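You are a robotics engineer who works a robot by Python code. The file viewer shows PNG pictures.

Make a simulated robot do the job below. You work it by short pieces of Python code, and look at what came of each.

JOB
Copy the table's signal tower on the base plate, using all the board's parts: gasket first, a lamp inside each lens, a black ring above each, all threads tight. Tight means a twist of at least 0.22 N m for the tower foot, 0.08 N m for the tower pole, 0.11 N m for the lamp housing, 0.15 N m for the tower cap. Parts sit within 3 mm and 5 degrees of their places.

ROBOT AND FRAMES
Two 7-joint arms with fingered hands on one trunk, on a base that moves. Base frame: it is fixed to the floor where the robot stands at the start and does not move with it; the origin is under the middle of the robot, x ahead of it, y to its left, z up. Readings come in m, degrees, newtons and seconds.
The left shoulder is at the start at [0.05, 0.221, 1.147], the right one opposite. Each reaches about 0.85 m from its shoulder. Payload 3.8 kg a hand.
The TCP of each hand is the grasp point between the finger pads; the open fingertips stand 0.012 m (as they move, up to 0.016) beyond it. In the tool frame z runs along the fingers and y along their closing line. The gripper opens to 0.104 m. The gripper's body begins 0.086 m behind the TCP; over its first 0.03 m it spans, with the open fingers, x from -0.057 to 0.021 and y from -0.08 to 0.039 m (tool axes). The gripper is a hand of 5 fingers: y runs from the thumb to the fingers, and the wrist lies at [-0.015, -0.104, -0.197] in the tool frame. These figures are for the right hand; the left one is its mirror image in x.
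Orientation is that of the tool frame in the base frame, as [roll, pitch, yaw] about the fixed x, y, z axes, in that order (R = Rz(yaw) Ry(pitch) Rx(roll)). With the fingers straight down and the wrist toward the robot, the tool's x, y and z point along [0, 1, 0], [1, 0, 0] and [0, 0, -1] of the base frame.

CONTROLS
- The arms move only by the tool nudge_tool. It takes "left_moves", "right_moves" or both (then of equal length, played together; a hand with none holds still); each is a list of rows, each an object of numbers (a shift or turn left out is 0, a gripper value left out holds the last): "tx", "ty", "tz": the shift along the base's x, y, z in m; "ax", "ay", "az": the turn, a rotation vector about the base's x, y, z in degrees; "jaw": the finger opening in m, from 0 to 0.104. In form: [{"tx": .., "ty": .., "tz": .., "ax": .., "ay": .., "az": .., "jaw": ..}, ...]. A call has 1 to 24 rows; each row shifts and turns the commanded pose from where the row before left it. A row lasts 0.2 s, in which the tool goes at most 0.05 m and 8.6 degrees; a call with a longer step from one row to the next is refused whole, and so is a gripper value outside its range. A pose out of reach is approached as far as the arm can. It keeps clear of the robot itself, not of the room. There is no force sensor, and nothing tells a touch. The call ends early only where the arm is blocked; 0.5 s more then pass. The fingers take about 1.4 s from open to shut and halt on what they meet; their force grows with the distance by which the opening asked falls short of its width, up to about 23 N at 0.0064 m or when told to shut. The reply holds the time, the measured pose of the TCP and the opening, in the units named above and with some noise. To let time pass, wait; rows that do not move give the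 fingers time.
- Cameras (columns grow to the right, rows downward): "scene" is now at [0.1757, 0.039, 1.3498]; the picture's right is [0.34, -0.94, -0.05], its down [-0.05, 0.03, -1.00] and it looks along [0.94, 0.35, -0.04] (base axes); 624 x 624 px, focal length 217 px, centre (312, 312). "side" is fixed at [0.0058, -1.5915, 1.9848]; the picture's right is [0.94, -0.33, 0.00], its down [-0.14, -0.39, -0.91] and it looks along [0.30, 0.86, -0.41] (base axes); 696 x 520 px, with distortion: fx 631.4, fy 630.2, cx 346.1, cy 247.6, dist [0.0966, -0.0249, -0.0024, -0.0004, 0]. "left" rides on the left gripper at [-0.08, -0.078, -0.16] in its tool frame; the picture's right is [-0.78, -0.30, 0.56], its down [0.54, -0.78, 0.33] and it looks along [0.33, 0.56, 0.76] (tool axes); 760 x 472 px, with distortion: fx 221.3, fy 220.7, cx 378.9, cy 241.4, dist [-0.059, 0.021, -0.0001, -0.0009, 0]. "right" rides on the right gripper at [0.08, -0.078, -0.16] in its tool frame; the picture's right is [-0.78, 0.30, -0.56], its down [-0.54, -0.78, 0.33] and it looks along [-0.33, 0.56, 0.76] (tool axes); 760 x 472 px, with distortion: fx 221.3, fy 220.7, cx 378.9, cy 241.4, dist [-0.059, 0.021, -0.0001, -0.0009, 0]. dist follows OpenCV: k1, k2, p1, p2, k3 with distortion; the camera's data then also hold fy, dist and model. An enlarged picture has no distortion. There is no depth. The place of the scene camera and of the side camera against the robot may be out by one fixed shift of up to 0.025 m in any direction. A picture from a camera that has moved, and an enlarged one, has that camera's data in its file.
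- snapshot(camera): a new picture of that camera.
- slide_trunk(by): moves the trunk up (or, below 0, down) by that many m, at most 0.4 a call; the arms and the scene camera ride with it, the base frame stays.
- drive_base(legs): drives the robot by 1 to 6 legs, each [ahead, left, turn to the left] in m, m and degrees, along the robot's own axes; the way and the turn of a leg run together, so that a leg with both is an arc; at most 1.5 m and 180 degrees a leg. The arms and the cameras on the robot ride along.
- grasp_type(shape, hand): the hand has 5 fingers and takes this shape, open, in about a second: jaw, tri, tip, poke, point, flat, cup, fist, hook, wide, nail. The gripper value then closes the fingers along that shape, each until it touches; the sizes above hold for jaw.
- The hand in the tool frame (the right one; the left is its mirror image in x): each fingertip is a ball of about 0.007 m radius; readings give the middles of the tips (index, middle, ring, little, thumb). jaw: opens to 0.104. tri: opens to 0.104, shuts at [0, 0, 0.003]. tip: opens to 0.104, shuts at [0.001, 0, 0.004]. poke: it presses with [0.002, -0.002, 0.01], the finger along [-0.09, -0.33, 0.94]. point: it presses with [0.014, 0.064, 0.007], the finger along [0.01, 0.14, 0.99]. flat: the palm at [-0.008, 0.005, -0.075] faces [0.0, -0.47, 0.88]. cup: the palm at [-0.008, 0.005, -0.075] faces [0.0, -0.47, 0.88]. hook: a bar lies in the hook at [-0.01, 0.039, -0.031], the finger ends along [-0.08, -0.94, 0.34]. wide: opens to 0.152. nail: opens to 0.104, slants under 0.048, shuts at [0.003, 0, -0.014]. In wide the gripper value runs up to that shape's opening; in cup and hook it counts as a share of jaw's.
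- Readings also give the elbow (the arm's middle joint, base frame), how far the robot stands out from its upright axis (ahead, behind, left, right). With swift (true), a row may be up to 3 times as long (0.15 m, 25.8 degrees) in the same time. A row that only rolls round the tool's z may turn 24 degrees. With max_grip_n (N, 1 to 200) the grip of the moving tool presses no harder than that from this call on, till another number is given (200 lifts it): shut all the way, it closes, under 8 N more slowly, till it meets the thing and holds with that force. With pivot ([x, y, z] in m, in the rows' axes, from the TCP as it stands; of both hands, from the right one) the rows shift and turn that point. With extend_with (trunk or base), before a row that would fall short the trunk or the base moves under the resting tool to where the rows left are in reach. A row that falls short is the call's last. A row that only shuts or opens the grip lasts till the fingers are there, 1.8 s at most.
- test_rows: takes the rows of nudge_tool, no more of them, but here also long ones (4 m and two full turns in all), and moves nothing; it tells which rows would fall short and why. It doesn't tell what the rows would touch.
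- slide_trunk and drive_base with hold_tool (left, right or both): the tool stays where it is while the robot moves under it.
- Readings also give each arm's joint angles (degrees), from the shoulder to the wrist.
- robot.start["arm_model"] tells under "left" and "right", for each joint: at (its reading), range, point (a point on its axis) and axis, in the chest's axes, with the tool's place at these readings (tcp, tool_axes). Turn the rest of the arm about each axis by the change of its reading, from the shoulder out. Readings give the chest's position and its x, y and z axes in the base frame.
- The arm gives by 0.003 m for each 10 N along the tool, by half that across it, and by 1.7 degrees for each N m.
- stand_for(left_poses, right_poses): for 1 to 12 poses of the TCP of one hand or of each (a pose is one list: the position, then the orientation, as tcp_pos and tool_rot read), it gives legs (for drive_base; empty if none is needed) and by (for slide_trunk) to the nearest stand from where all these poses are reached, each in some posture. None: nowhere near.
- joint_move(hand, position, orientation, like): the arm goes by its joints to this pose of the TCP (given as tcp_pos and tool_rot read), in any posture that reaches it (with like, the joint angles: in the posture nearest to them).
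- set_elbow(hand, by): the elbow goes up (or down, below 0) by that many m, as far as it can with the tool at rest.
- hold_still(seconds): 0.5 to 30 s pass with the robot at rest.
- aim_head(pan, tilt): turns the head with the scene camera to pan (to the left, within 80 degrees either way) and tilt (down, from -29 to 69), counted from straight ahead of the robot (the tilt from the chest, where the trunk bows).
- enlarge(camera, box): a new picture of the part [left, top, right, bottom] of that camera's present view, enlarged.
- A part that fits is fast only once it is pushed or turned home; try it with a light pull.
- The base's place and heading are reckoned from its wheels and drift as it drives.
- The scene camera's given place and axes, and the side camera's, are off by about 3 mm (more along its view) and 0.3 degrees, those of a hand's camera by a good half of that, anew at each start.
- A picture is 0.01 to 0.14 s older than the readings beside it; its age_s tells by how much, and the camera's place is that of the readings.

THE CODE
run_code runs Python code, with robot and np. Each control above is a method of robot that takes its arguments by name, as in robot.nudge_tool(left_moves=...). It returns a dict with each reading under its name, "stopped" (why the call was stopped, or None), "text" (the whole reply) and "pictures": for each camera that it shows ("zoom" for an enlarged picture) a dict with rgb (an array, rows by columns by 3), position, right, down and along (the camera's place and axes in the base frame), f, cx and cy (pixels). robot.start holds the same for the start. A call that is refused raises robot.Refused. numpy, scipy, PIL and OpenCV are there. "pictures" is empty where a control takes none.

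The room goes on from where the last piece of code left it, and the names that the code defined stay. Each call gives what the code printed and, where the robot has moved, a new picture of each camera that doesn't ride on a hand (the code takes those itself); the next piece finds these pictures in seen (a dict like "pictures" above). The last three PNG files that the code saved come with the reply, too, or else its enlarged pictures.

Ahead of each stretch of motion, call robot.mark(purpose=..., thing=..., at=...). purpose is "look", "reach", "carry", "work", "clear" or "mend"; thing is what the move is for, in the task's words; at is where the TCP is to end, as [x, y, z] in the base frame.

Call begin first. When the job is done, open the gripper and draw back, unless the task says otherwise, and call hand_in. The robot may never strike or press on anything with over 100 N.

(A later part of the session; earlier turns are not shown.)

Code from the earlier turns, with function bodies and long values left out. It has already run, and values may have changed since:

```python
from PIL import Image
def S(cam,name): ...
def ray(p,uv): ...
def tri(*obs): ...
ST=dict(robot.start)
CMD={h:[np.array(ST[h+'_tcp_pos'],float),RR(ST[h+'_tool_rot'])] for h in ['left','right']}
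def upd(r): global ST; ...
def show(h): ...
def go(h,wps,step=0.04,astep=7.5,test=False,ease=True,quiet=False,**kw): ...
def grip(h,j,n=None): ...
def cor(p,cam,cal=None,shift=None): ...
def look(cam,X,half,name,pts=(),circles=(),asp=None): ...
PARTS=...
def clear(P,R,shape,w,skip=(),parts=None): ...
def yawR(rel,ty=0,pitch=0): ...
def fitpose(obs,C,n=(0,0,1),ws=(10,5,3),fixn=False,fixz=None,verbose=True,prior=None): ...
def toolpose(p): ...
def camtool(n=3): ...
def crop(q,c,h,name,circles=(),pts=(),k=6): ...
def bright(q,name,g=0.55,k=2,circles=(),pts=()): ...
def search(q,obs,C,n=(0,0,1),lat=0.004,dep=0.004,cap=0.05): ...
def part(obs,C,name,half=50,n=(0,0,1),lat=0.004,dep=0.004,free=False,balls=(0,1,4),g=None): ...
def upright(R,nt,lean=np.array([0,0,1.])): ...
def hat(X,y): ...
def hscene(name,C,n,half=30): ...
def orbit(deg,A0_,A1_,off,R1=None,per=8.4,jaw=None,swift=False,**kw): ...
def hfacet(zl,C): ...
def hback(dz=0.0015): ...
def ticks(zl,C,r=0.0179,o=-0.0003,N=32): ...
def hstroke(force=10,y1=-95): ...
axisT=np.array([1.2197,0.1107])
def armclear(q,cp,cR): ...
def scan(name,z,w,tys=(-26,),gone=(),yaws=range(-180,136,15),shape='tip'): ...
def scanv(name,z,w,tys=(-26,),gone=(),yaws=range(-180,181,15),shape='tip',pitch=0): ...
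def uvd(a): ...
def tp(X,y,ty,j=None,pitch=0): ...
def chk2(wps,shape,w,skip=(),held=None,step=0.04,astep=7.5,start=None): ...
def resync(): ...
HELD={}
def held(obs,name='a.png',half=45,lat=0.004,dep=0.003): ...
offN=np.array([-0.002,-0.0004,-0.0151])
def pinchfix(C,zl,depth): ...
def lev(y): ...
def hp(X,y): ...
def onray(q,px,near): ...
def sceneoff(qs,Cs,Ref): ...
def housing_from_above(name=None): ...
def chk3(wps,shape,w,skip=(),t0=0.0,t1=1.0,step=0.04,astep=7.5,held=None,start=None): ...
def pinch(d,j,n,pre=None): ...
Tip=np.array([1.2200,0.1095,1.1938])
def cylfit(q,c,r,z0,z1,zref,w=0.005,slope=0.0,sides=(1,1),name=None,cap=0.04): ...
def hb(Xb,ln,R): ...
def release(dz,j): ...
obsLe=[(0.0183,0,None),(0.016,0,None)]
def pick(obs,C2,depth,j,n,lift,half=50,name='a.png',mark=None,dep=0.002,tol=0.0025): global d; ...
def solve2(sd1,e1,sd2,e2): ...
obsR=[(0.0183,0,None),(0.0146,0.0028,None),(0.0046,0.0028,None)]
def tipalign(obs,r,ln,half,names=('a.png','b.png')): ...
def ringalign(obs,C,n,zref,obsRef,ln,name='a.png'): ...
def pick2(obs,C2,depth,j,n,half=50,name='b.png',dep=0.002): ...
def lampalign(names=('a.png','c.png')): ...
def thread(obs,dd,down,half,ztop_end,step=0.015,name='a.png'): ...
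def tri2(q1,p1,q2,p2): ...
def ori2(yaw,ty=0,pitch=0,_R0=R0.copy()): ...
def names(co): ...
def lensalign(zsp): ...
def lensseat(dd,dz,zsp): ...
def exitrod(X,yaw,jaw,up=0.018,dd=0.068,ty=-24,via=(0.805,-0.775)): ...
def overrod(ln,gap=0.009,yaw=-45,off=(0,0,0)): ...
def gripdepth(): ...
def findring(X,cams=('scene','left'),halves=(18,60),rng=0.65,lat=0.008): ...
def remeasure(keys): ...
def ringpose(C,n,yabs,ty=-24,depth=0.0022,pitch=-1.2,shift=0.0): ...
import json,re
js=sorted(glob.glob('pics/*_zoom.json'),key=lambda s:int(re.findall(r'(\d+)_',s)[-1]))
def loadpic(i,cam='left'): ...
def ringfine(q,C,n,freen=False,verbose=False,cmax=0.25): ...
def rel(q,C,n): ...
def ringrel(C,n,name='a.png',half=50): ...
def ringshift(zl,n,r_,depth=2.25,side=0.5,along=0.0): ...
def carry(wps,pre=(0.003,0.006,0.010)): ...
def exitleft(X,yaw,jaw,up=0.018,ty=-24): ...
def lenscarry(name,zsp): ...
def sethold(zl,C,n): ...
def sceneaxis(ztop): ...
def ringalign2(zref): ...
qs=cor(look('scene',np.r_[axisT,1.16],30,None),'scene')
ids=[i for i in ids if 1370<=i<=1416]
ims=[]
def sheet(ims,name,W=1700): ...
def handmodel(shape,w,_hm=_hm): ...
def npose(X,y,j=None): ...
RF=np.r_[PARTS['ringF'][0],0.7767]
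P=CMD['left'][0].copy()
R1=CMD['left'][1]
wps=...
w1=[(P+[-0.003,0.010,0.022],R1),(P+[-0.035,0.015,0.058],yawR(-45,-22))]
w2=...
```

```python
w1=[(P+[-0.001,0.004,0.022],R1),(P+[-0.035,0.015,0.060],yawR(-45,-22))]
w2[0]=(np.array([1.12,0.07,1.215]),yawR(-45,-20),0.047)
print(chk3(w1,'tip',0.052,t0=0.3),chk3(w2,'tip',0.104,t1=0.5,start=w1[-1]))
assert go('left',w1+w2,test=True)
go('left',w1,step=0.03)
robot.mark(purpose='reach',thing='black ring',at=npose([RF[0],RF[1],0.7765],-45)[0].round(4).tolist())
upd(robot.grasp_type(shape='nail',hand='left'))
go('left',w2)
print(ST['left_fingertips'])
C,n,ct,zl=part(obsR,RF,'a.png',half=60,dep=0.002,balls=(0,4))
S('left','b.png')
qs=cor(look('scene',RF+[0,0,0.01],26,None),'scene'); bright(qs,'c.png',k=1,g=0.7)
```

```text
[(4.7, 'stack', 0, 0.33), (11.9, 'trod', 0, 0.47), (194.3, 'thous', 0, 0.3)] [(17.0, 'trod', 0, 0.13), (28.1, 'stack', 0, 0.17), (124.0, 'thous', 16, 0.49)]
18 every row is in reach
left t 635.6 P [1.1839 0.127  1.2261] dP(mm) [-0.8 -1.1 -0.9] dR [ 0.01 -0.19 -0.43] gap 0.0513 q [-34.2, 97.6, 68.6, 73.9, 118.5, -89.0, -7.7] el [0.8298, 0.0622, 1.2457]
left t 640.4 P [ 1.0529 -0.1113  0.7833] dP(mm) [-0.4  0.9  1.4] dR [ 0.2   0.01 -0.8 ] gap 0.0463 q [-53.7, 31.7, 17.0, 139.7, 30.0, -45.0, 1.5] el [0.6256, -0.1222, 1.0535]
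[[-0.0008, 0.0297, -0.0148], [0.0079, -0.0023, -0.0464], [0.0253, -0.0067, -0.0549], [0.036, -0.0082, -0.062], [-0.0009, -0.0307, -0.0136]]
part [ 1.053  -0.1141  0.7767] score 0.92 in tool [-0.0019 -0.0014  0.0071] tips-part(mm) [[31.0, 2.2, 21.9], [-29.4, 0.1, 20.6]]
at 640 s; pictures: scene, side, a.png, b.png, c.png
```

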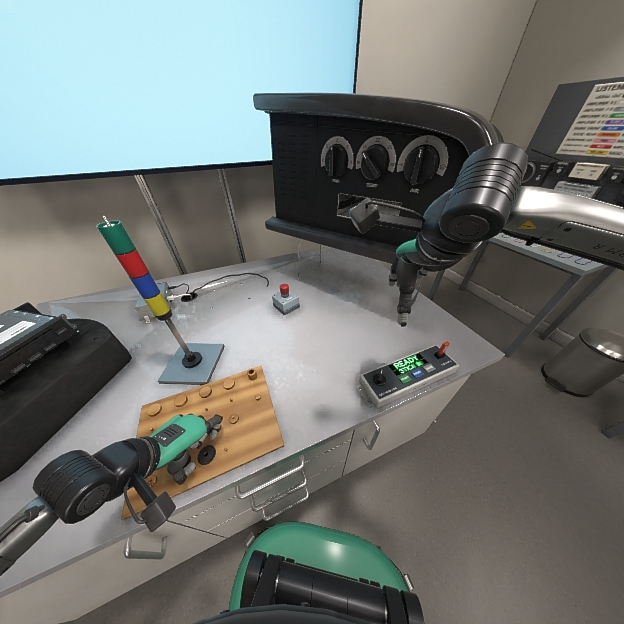

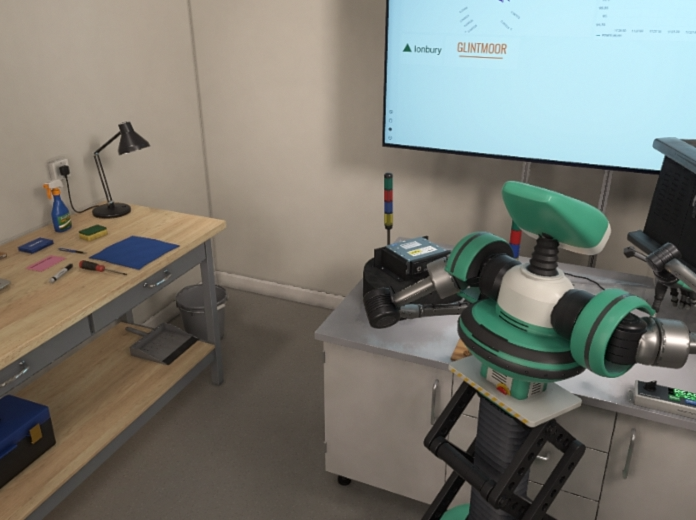

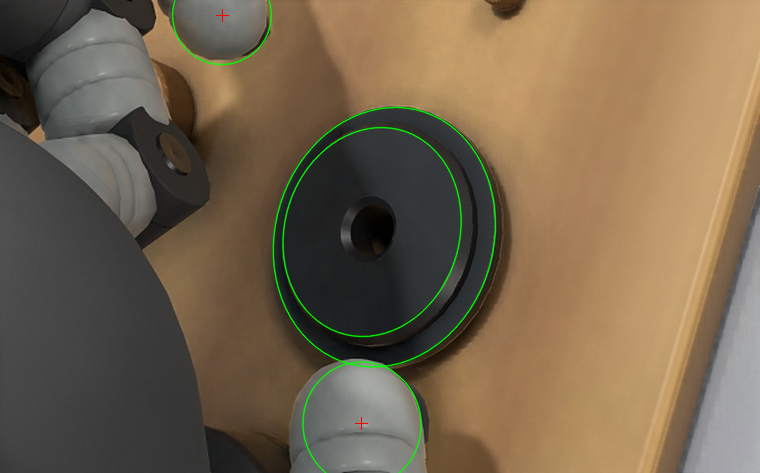

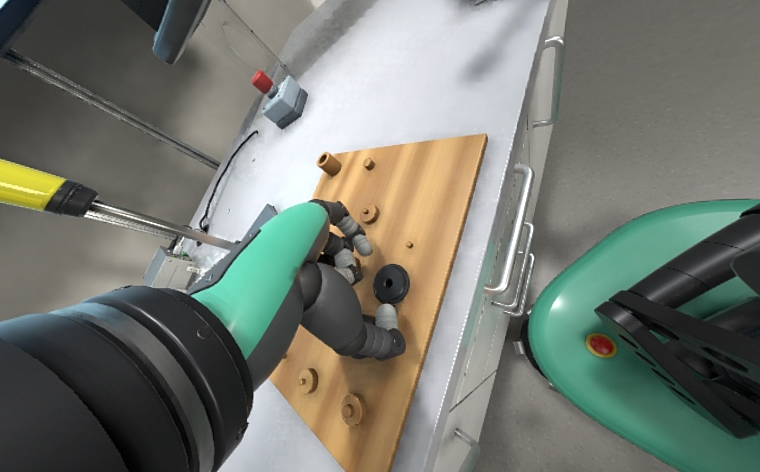

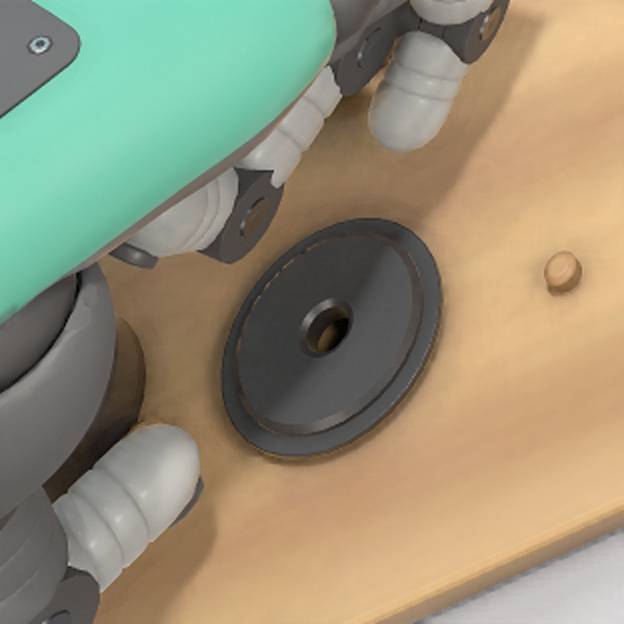

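```python
Cs,s_=search(qs,obsR,C,lat=0.004,dep=0.0); print(Cs-C,s_)
qs2=dict(qs); qs2['position']=np.array(qs['position'])-(Cs-C)
P_,R_=toolpose(zl)
for nm,pa,pb in [('cap of joint',(175,152),(255,215))]:
    X,er=tri((zl,pa),(qs2,pb)); print(nm,R_.T@(X-P_),er)
Xc=R_.T@(X-P_)
# outline of the joint's side plate, put on the plane x = const
for px in [(140,106),(163,116),(192,148),(209,180),(206,204),(152,236),(108,134)]:
    o_,d_=ray(zl,px); o_=R_.T@(o_-P_); d_=R_.T@d_; t_=(Xc[0]+0.001-o_[0])/d_[0]; print(px,(o_+t_*d_).round(4))
bright(crop(zl,[60,60,300,280]) if False else zl,'a.png',k=2,g=0.6)
```

```text
[-0.     -0.0003 -0.0001] 0.9149041137460718
cap of joint [ 0.0022  0.0036 -0.0322] [0.0003, 0.0003]
(140, 106) [ 0.0032  0.0103 -0.035 ]
(163, 116) [ 0.0032  0.0102 -0.0305]
(192, 148) [ 0.0032  0.0066 -0.026 ]
(209, 180) [ 0.0032  0.0023 -0.0243]
(206, 204) [ 0.0032 -0.0017 -0.0266]
(152, 236) [ 0.0032 -0.0089 -0.0396]
(108, 134) [ 0.0032  0.0039 -0.043 ]
at 640 s; pictures: a.png
```

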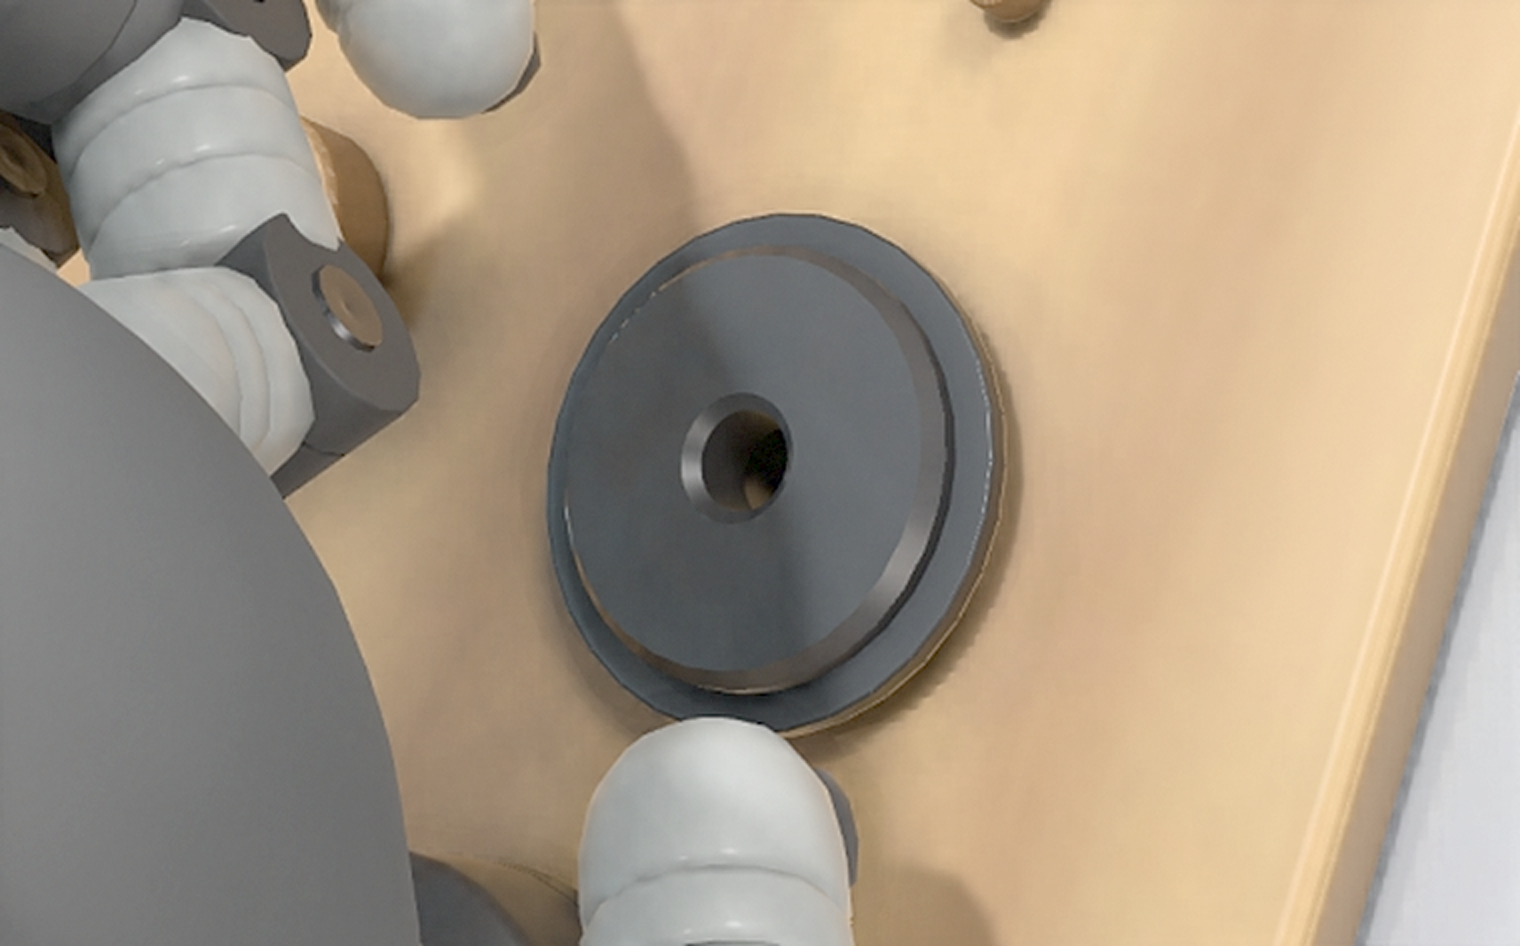

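```python
P=CMD['left'][0].copy(); R1=CMD['left'][1]
e=R_@(ct-np.array([-0.0017,-0.0004,-0.0147])); print(e)
go('left',[(P+[e[0],e[1],e[2]*0.5],R1),(P+e,R1)],step=0.008)
print(ST['left_fingertips'])
C,n,ct,zl=part(obsR,RF,'c.png',half=55,dep=0.002,balls=(0,4))
assert abs(ct[0]+0.0017)<0.002 and abs(ct[1])<0.0025 and ct[2]<-0.011
grip('left',0.0,5)
C,n,ct,zl=part(obsR,RF,'a.png',half=55,dep=0.003,balls=(0,4),free=True)
qs=cor(look('scene',RF+[0,0,0.003],22,None),'scene'); bright(qs,'b.png',k=1,g=0.7)
```

```text
[-0.0009 -0.0003 -0.0218]
left t 641.5 P [ 1.0524 -0.1129  0.7645] dP(mm) [ 0.  -0.4  4.4] dR [ 0.3   0.01 -0.8 ] gap 0.0462 q [-52.2, 31.4, 14.3, 136.1, 28.8, -42.6, 0.7] el [0.6317, -0.1236, 1.0462]
[[-0.0008, 0.0297, -0.0148], [0.0079, -0.0023, -0.0464], [0.0253, -0.0067, -0.0549], [0.036, -0.0082, -0.062], [-0.0007, -0.0313, -0.0149]]
part [ 1.0521 -0.115   0.7762] score 0.87 in tool [-0.0028 -0.0009 -0.0126] tips-part(mm) [[30.5, 3.1, 2.2], [-30.5, 1.1, 2.3]]
left t 642.5 P [ 1.0551 -0.1114  0.762 ] dP(mm) [2.7 1.1 1.9] dR [ 0.21 -0.29 -0.7 ] gap 0.0331 q [-52.2, 31.4, 14.3, 136.0, 28.8, -42.3, 0.7] el [0.6317, -0.1236, 1.0462]
tips [[-0.002, 0.0221, -0.0142], [0.0079, -0.0023, -0.0464], [0.0253, -0.0067, -0.0549], [0.036, -0.0082, -0.062], [-0.002, -0.0262, -0.0152]]
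pose [ 1.053  -0.1158  0.7759] tilt(deg) x,y [0.4 0. ] inl 158 / 185
part [ 1.053  -0.1158  0.7759] score 0.87 in tool [-0.0037 -0.0022 -0.0134] tips-part(mm) [[24.2, 2.6, 0.9], [-24.0, 0.9, 1.7]]
at 642 s; pictures: scene, side, c.png, a.png, b.png
```

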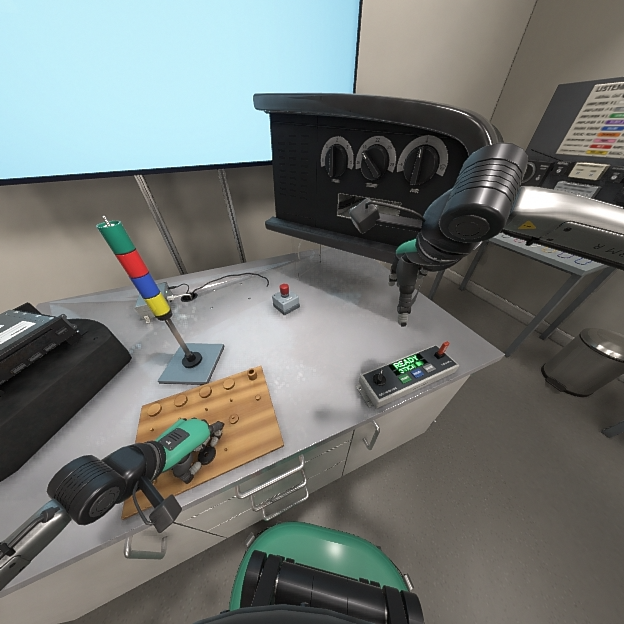

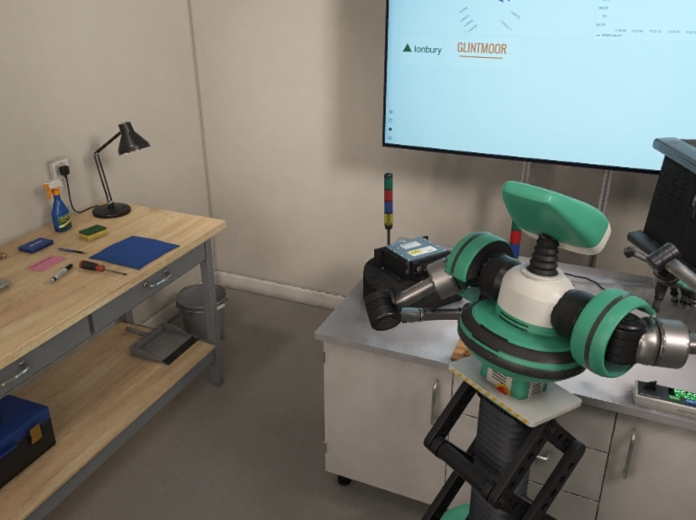

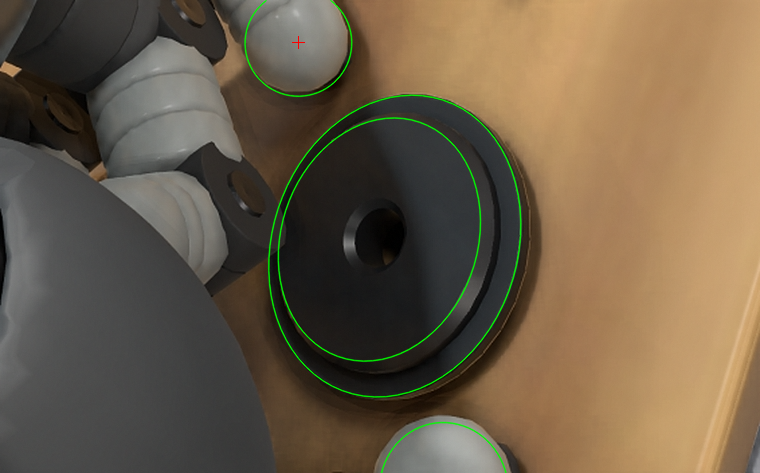

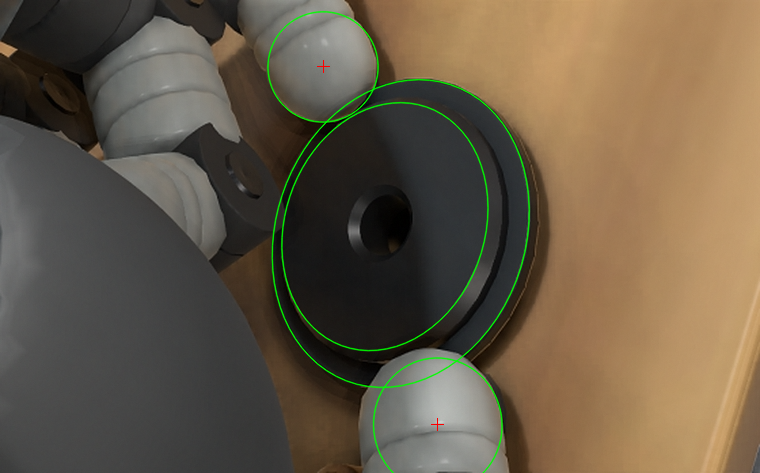

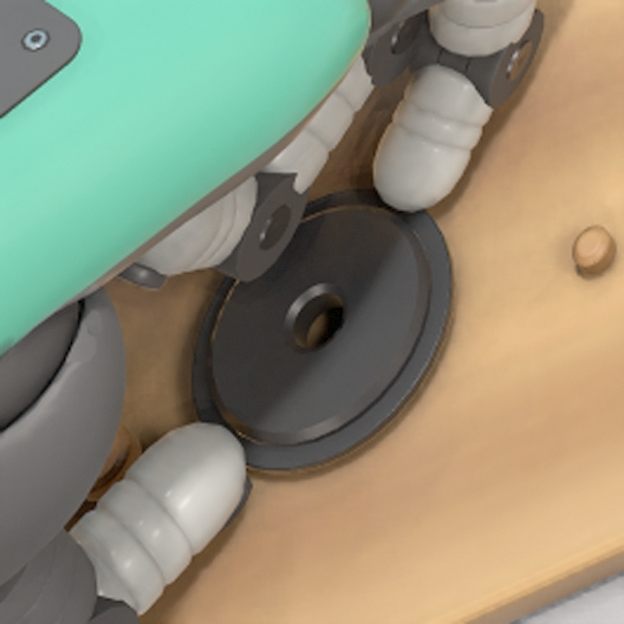

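```python
sethold(zl,C,n)
robot.mark(purpose='carry',thing='black ring',at=[1.22,0.112,1.17])
go('left',[(CMD['left'][0]+[0,0,0.018],CMD['left'][1])],step=0.006)
print(ST['left_fingertips'])
P_,R_=camtool(1)
C,n,ct,zl=part(obsR,P_+R_@HELD['ct'],'a.png',half=55,lat=0.005,dep=0.004,balls=(0,4),free=True)
qs=cor(look('scene',RF+[0,0,0.012],22,None),'scene'); bright(qs,'b.png',k=1,g=0.7)
```

```text
left t 643.9 P [ 1.0529 -0.1118  0.7803] dP(mm) [0.5 0.7 2.2] dR [ 0.2   0.01 -0.8 ] gap 0.0287 q [-53.9, 31.8, 16.8, 139.1, 30.1, -44.3, 1.2] el [0.6255, -0.1244, 1.0516]
[[-0.002, 0.021, -0.0138], [0.0084, -0.0016, -0.0567], [0.0246, -0.005, -0.0638], [0.0367, -0.0062, -0.0693], [-0.002, -0.0235, -0.0146]]
pose [ 1.051  -0.1165  0.7918] tilt(deg) x,y [0.5 2.7] inl 141 / 172
part [ 1.051  -0.1165  0.7918] score 0.77 in tool [-0.0037 -0.002  -0.0123] tips-part(mm) [[22.9, 2.5, 1.5], [-21.6, 1.0, 2.3]]
at 644 s; pictures: scene, side, a.png, b.png
```

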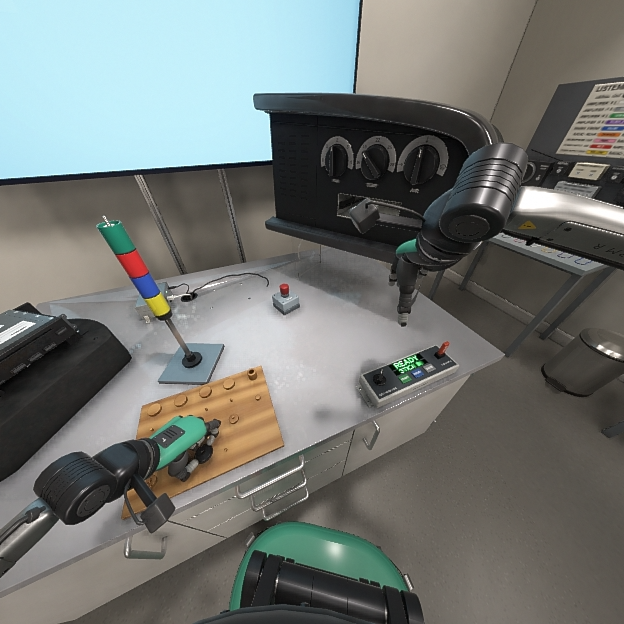

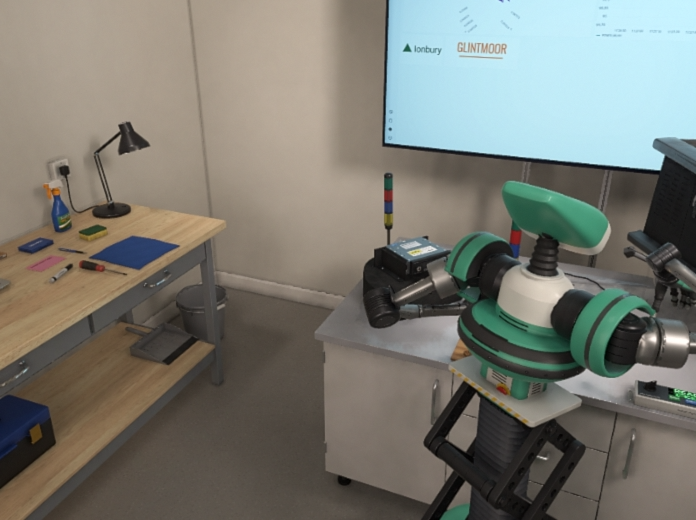

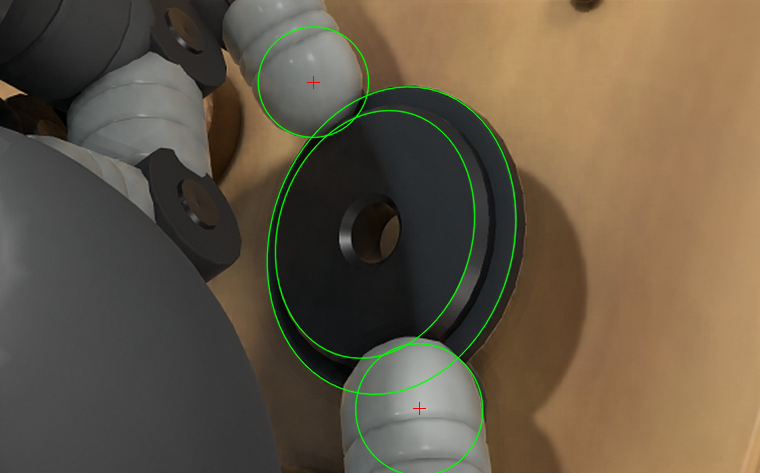

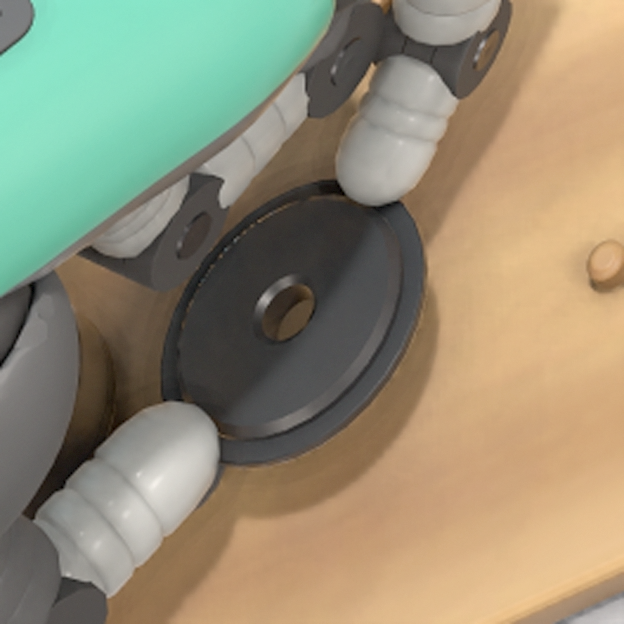

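```python
za=zl; ct_a=ct.copy()
upd(robot.hold_still(seconds=2.0)); show('left'); print(ST['left_fingertips'])
obsR2=[(0.0146,0.0028,None),(0.0046,0.0028,None),(0.0183,0,'near'),(0.0183,-0.002,'near'),(0.0156,0.0,'near'),(0.0156,0.0018,'near')]
C,n,ct,zl=part(obsR2,C,'a.png',half=55,n=n,lat=0.003,dep=0.003,balls=(0,4),free=True)
Ca_,na_=fitpose([(za,r,o,a) for r,o,a in obsR2],search(za,obsR2,toolpose(za)[0]+toolpose(za)[1]@ct,n=n,lat=0.003,dep=0.003)[0],n,ws=(3,2))
print('before',toolpose(za)[1].T@(Ca_-toolpose(za)[0]),'after',ct)
qs=cor(look('scene',RF+[0,0,0.012],22,None),'scene')
Cs,s_=search(qs,obsR,C,n=n,lat=0.004,dep=0.0); Cs,ns=fitpose([(qs,r,o,a) for r,o,a in obsR],Cs,n,ws=(3,2))
bright(qs,'b.png',k=1,g=0.7,circles=[(Cs+o*ns,r,ns) for r,o,a in obsR])
```

```text
left t 645.9 P [ 1.0529 -0.1118  0.7802] dP(mm) [0.5 0.7 2.1] dR [ 0.2   0.01 -0.8 ] gap 0.0287 q [-53.9, 31.8, 16.8, 139.1, 30.1, -44.3, 1.2] el [0.6269, -0.1221, 1.0504]
[[-0.002, 0.021, -0.0138], [0.0084, -0.0016, -0.0567], [0.0246, -0.005, -0.0638], [0.0367, -0.0062, -0.0693], [-0.002, -0.0235, -0.0146]]
pose [ 1.0507 -0.1167  0.7923] tilt(deg) x,y [1.1 2.3] inl 168 / 216
part [ 1.0507 -0.1167  0.7923] score 0.78 in tool [-0.0039 -0.0022 -0.0128] tips-part(mm) [[23.2, 2.7, 1.0], [-21.3, 1.2, 1.8]]
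pose [ 1.0508 -0.1167  0.7921] tilt(deg) x,y [0.7 2.2] inl 158 / 206
before [-0.0038 -0.0022 -0.0125] after [-0.0039 -0.0022 -0.0128]
pose [ 1.051  -0.1168  0.796 ] tilt(deg) x,y [0.5 2.8] inl 123 / 156
at 646 s; pictures: scene, side, a.png, b.png
```

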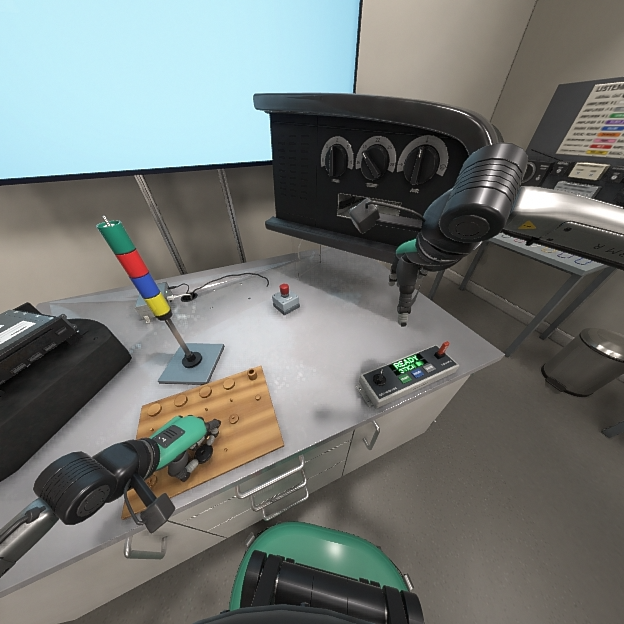

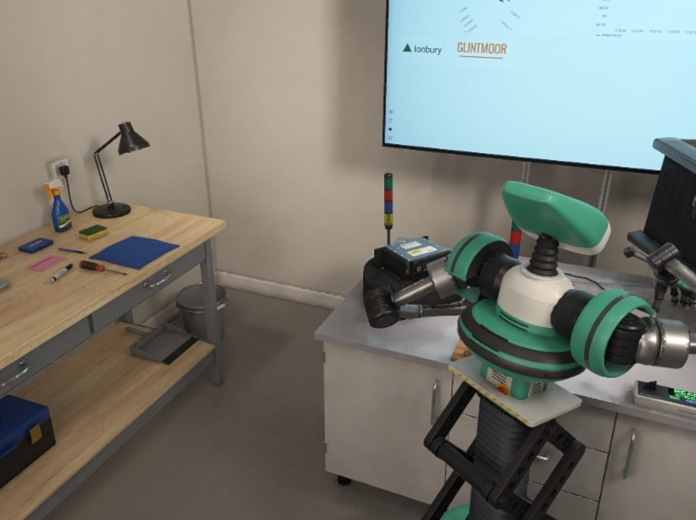

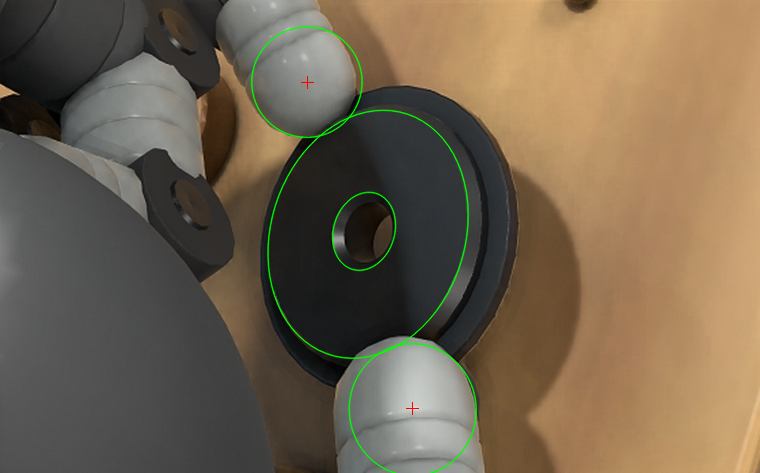

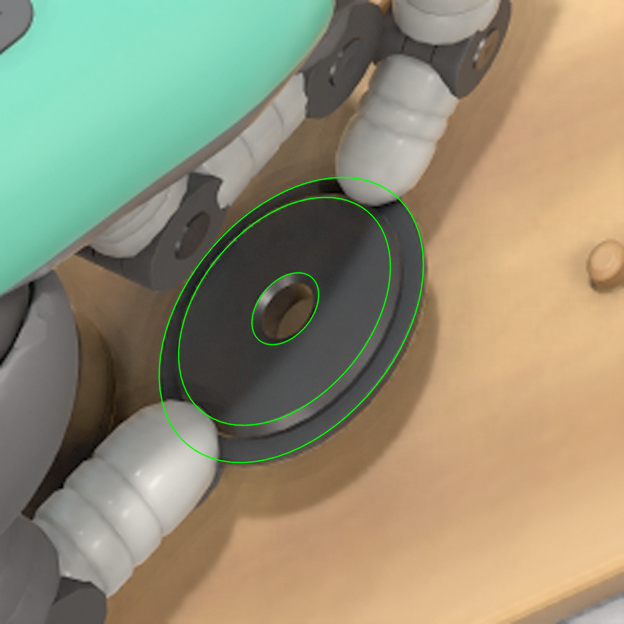

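```python
nn=n+ns; nn/=np.linalg.norm(nn); sethold(zl,C,nn)
def lev(y):
    ty=np.degrees(np.arcsin(HELD['nt'][0])); return upright(yawR(y,ty),HELD['nt'])
resync()
X0=CMD['left'][0]+CMD['left'][1]@HELD['ct']; X=Tip+[-0.0005,0.0015,0.005+0.011]
wps=[hp(X0+[0.018,0.012,0.03],-46),hp([1.135,-0.04,0.91],-48),hp([1.15,-0.005,1.10],-48),hp([1.175,0.045,1.222],-45),hp(X,-45)]
c=chk3(wps,'nail',0.03,held=(HELD['ct'],HELD['nt'],0.0183,0.005),step=0.035); print(c)
go('left',wps,step=0.035,test=True)
```

```text
[(7.7, 'held-ringF', -1, 0.0), (7.7, 'ringF', 7, 0.0), (10.8, 'held-trod', -1, 0.9), (13.3, 'held-peg7', -1, 0.0), (14.7, 'peg7', 7, 0.0), (15.3, 'held-cap', -1, 0.0)]
18 every row is in reach
at 646 s; pictures: scene, side
```

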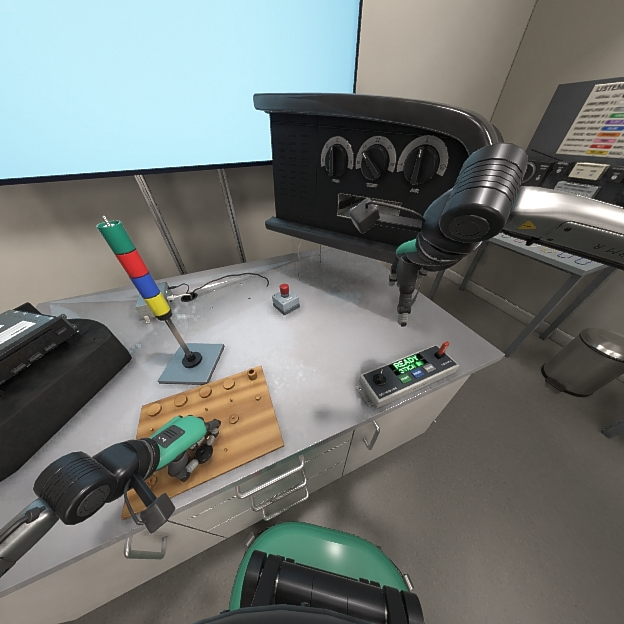

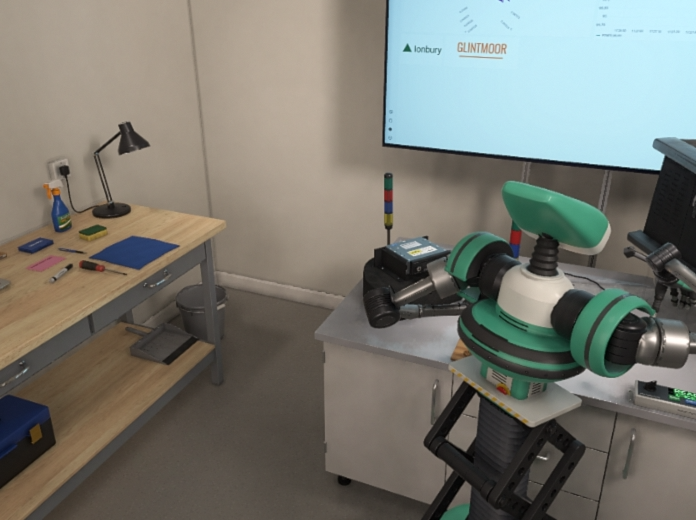

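```python
PARTS.pop('ringF')
print(chk3(wps,'nail',0.03,held=(HELD['ct'],HELD['nt'],0.0183,0.005),step=0.035,t0=0.2))
go('left',wps,step=0.035)
dd=ringalign2(1.1785)
qs=cor(look('scene',Tip+[0,0,0.006],26,None),'scene'); o,sd2,sl,sc=cylfit(qs,Tip,0.003,1.183,1.189,1.193); print('rod',o,sc,'lens',sceneaxis(1.1785))
```

```text
[(10.8, 'held-trod', -1, 0.9), (17.5, 'trod', 7, 0.9), (25.4, 'stack', 7, 0.9), (26.3, 'held-stack', -1, 0.9), (68.6, 'riser3', 7, 0.2), (69.4, 'held-riser3', -1, 0.2)]
left t 649.9 P [1.2217 0.116  1.1974] dP(mm) [-0.   0.4  0.2] dR [-0.22  0.39 -0.72] gap 0.0285 q [-15.7, 98.5, 45.7, 92.1, 100.4, -76.7, -4.7] el [0.8211, 0.0574, 1.2542]
pose [1.219 0.111 1.209] tilt(deg) x,y [-0.5  0.8] inl 129 / 160
part [1.219 0.111 1.209] score 0.78 in tool [-0.0034 -0.0019 -0.012 ] tips-part(mm) [[22.8, 2.0, 2.1], [-21.7, 1.8, 3.1]]
axis in tool -2.8 0.1
left alone [-0.1327 -0.2617  0.    ] 0.82 0.67 both [0.2545 0.1749 0.    ] 0.66 0.84 gap 10.02341427900566
rod -0.0006000000000000267 0.6870227644717872 lens (np.float64(-5.0000000000030055e-05), array([ 0.9255, -0.3787,  0.    ]), np.float64(0.6589071874168129))
at 650 s; pictures: scene, side, a.png, c.png, b.png
```

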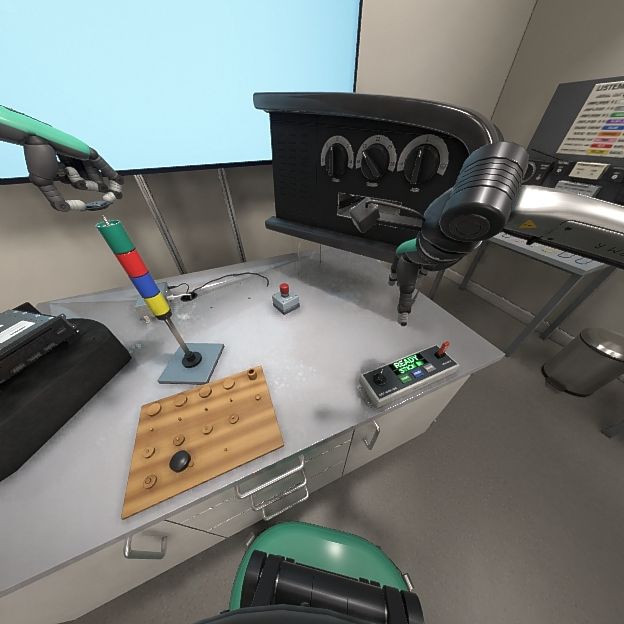

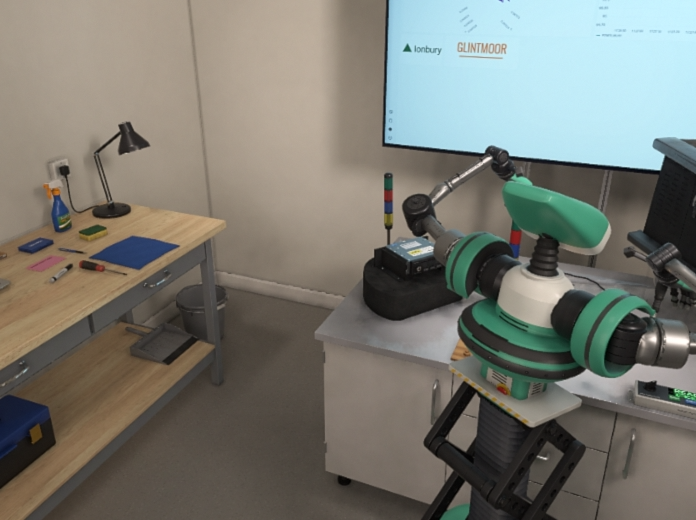

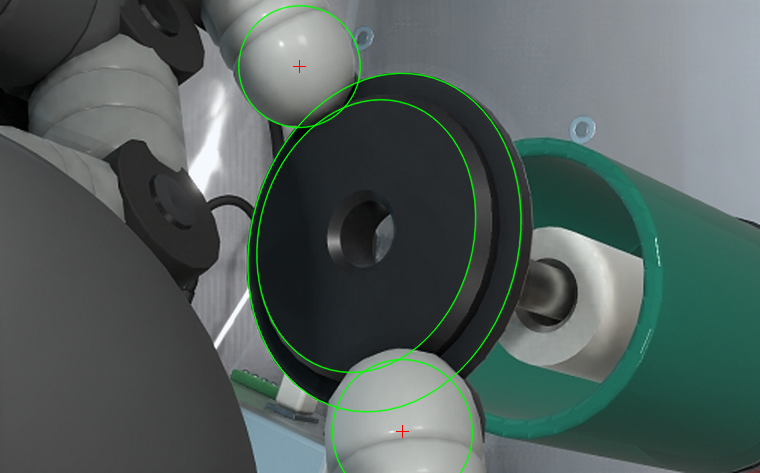

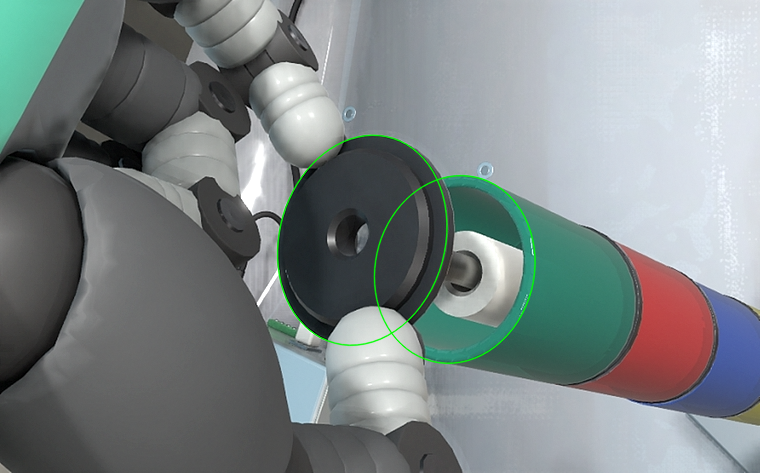

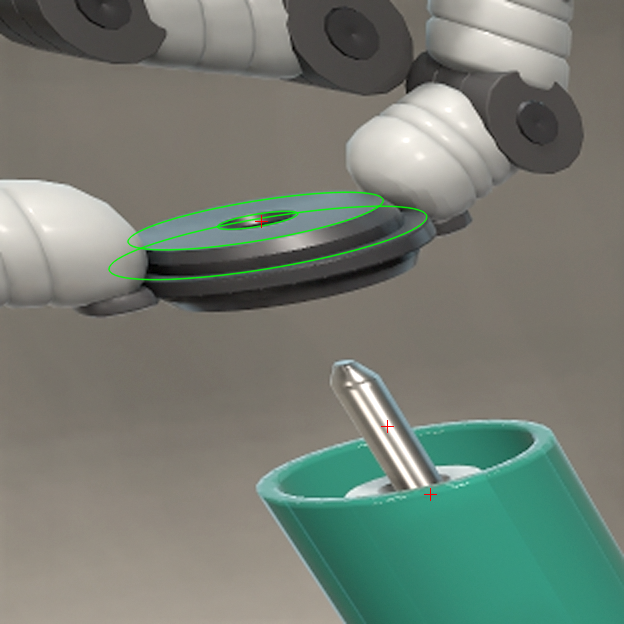

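```python
P=CMD['left'][0].copy(); R1=CMD['left'][1]; dd=np.array([-0.0003,0.0,0])
go('left',[(P+dd+[0,0,-0.004],R1),(P+dd+[0,0,-0.0252],R1)],step=0.006)
C,n,zl=held(obsR,'a.png',half=50)
qs=cor(look('scene',np.r_[axisT,1.185],24,None),'scene'); bright(qs,'b.png',k=1,g=0.8)
```

```text
left t 651.4 P [1.2206 0.1171 1.1722] dP(mm) [-0.8  1.5  0.2] dR [-0.01  0.2  -0.73] gap 0.0285 q [-16.0, 95.3, 44.3, 95.1, 97.7, -74.8, -4.2] el [0.8149, 0.0619, 1.2389]
pose [1.2196 0.1127 1.1838] tilt(deg) x,y [-1.   0.4] inl 127 / 172
part [1.2196 0.1127 1.1838] score 0.8 in tool [-0.0033 -0.0018 -0.0119] tips-part(mm) [[22.8, 2.0, 2.2], [-21.8, 1.8, 3.1]]
axis in tool -2.7 -0.3
at 651 s; pictures: scene, side, a.png, b.png
```

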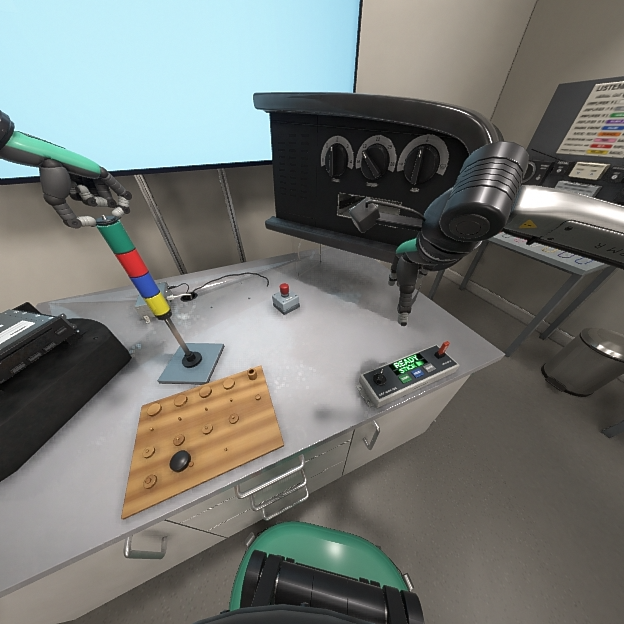

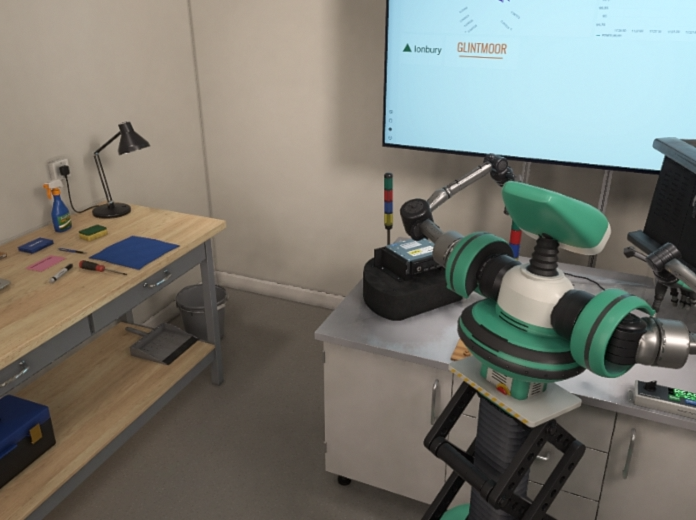

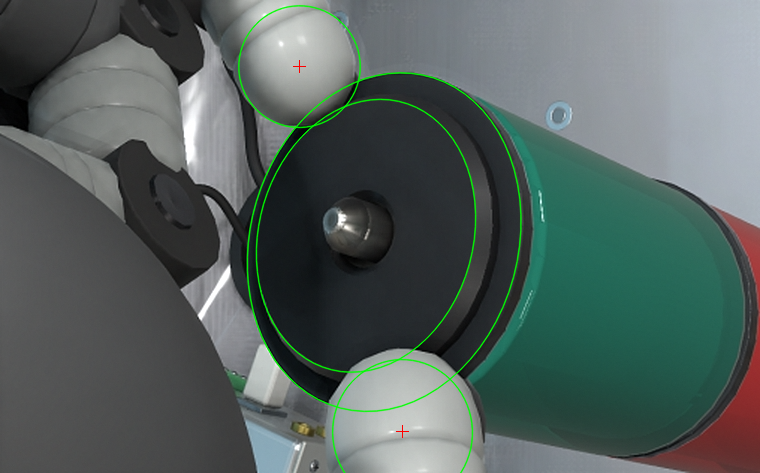

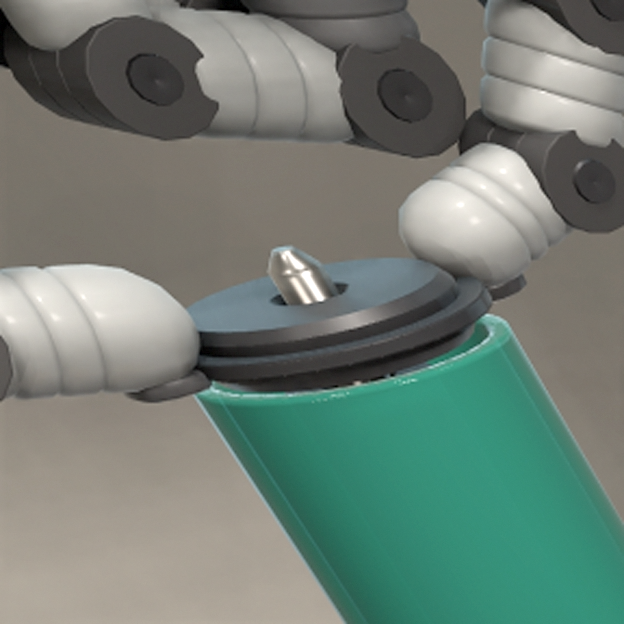

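```python
robot.mark(purpose='clear',thing='black ring',at=(CMD['left'][0]+[-0.03,0.0,0.055]).round(4).tolist())
grip('left',0.046)
PARTS['stack']=(axisT.copy(),0.0183,0.974,1.1835); ZTOP=1.1835
C,n,ct,zl=part(obsR,np.r_[axisT,1.1805],'a.png',half=55,dep=0.003,balls=(0,4),free=True)
qs=cor(look('scene',np.r_[axisT,1.18],24,None),'scene'); bright(qs,'b.png',k=1,g=0.8)
CP=np.r_[PARTS['cap'][0],0.785]
qc=cor(look('scene',CP,16,None),'scene'); bright(qc,'c.png',k=1.5,g=0.6,circles=[(np.r_[CP[:2],z],0.018) for z in (0.772,0.785)])
```

```text
left t 653.0 P [1.2206 0.1172 1.1724] dP(mm) [-0.8  1.6  0.4] dR [-0.11  0.2  -0.73] gap 0.0439 q [-16.0, 95.4, 44.3, 95.1, 97.7, -74.9, -4.2] el [0.8186, 0.0614, 1.2398]
tips [[-0.0006, 0.0294, -0.0138], [0.0079, -0.0042, -0.0484], [0.0246, -0.0053, -0.0569], [0.0373, -0.0068, -0.0626], [-0.0007, -0.0315, -0.0142]]
pose [1.2194 0.1114 1.1813] tilt(deg) x,y [0.4 0.4] inl 152 / 194
part [1.2194 0.1114 1.1813] score 0.87 in tool [-0.0048 -0.0022 -0.0093] tips-part(mm) [[31.3, 5.1, 5.1], [-29.5, 2.9, 4.7]]
at 653 s; pictures: scene, side, a.png, b.png, c.png
```

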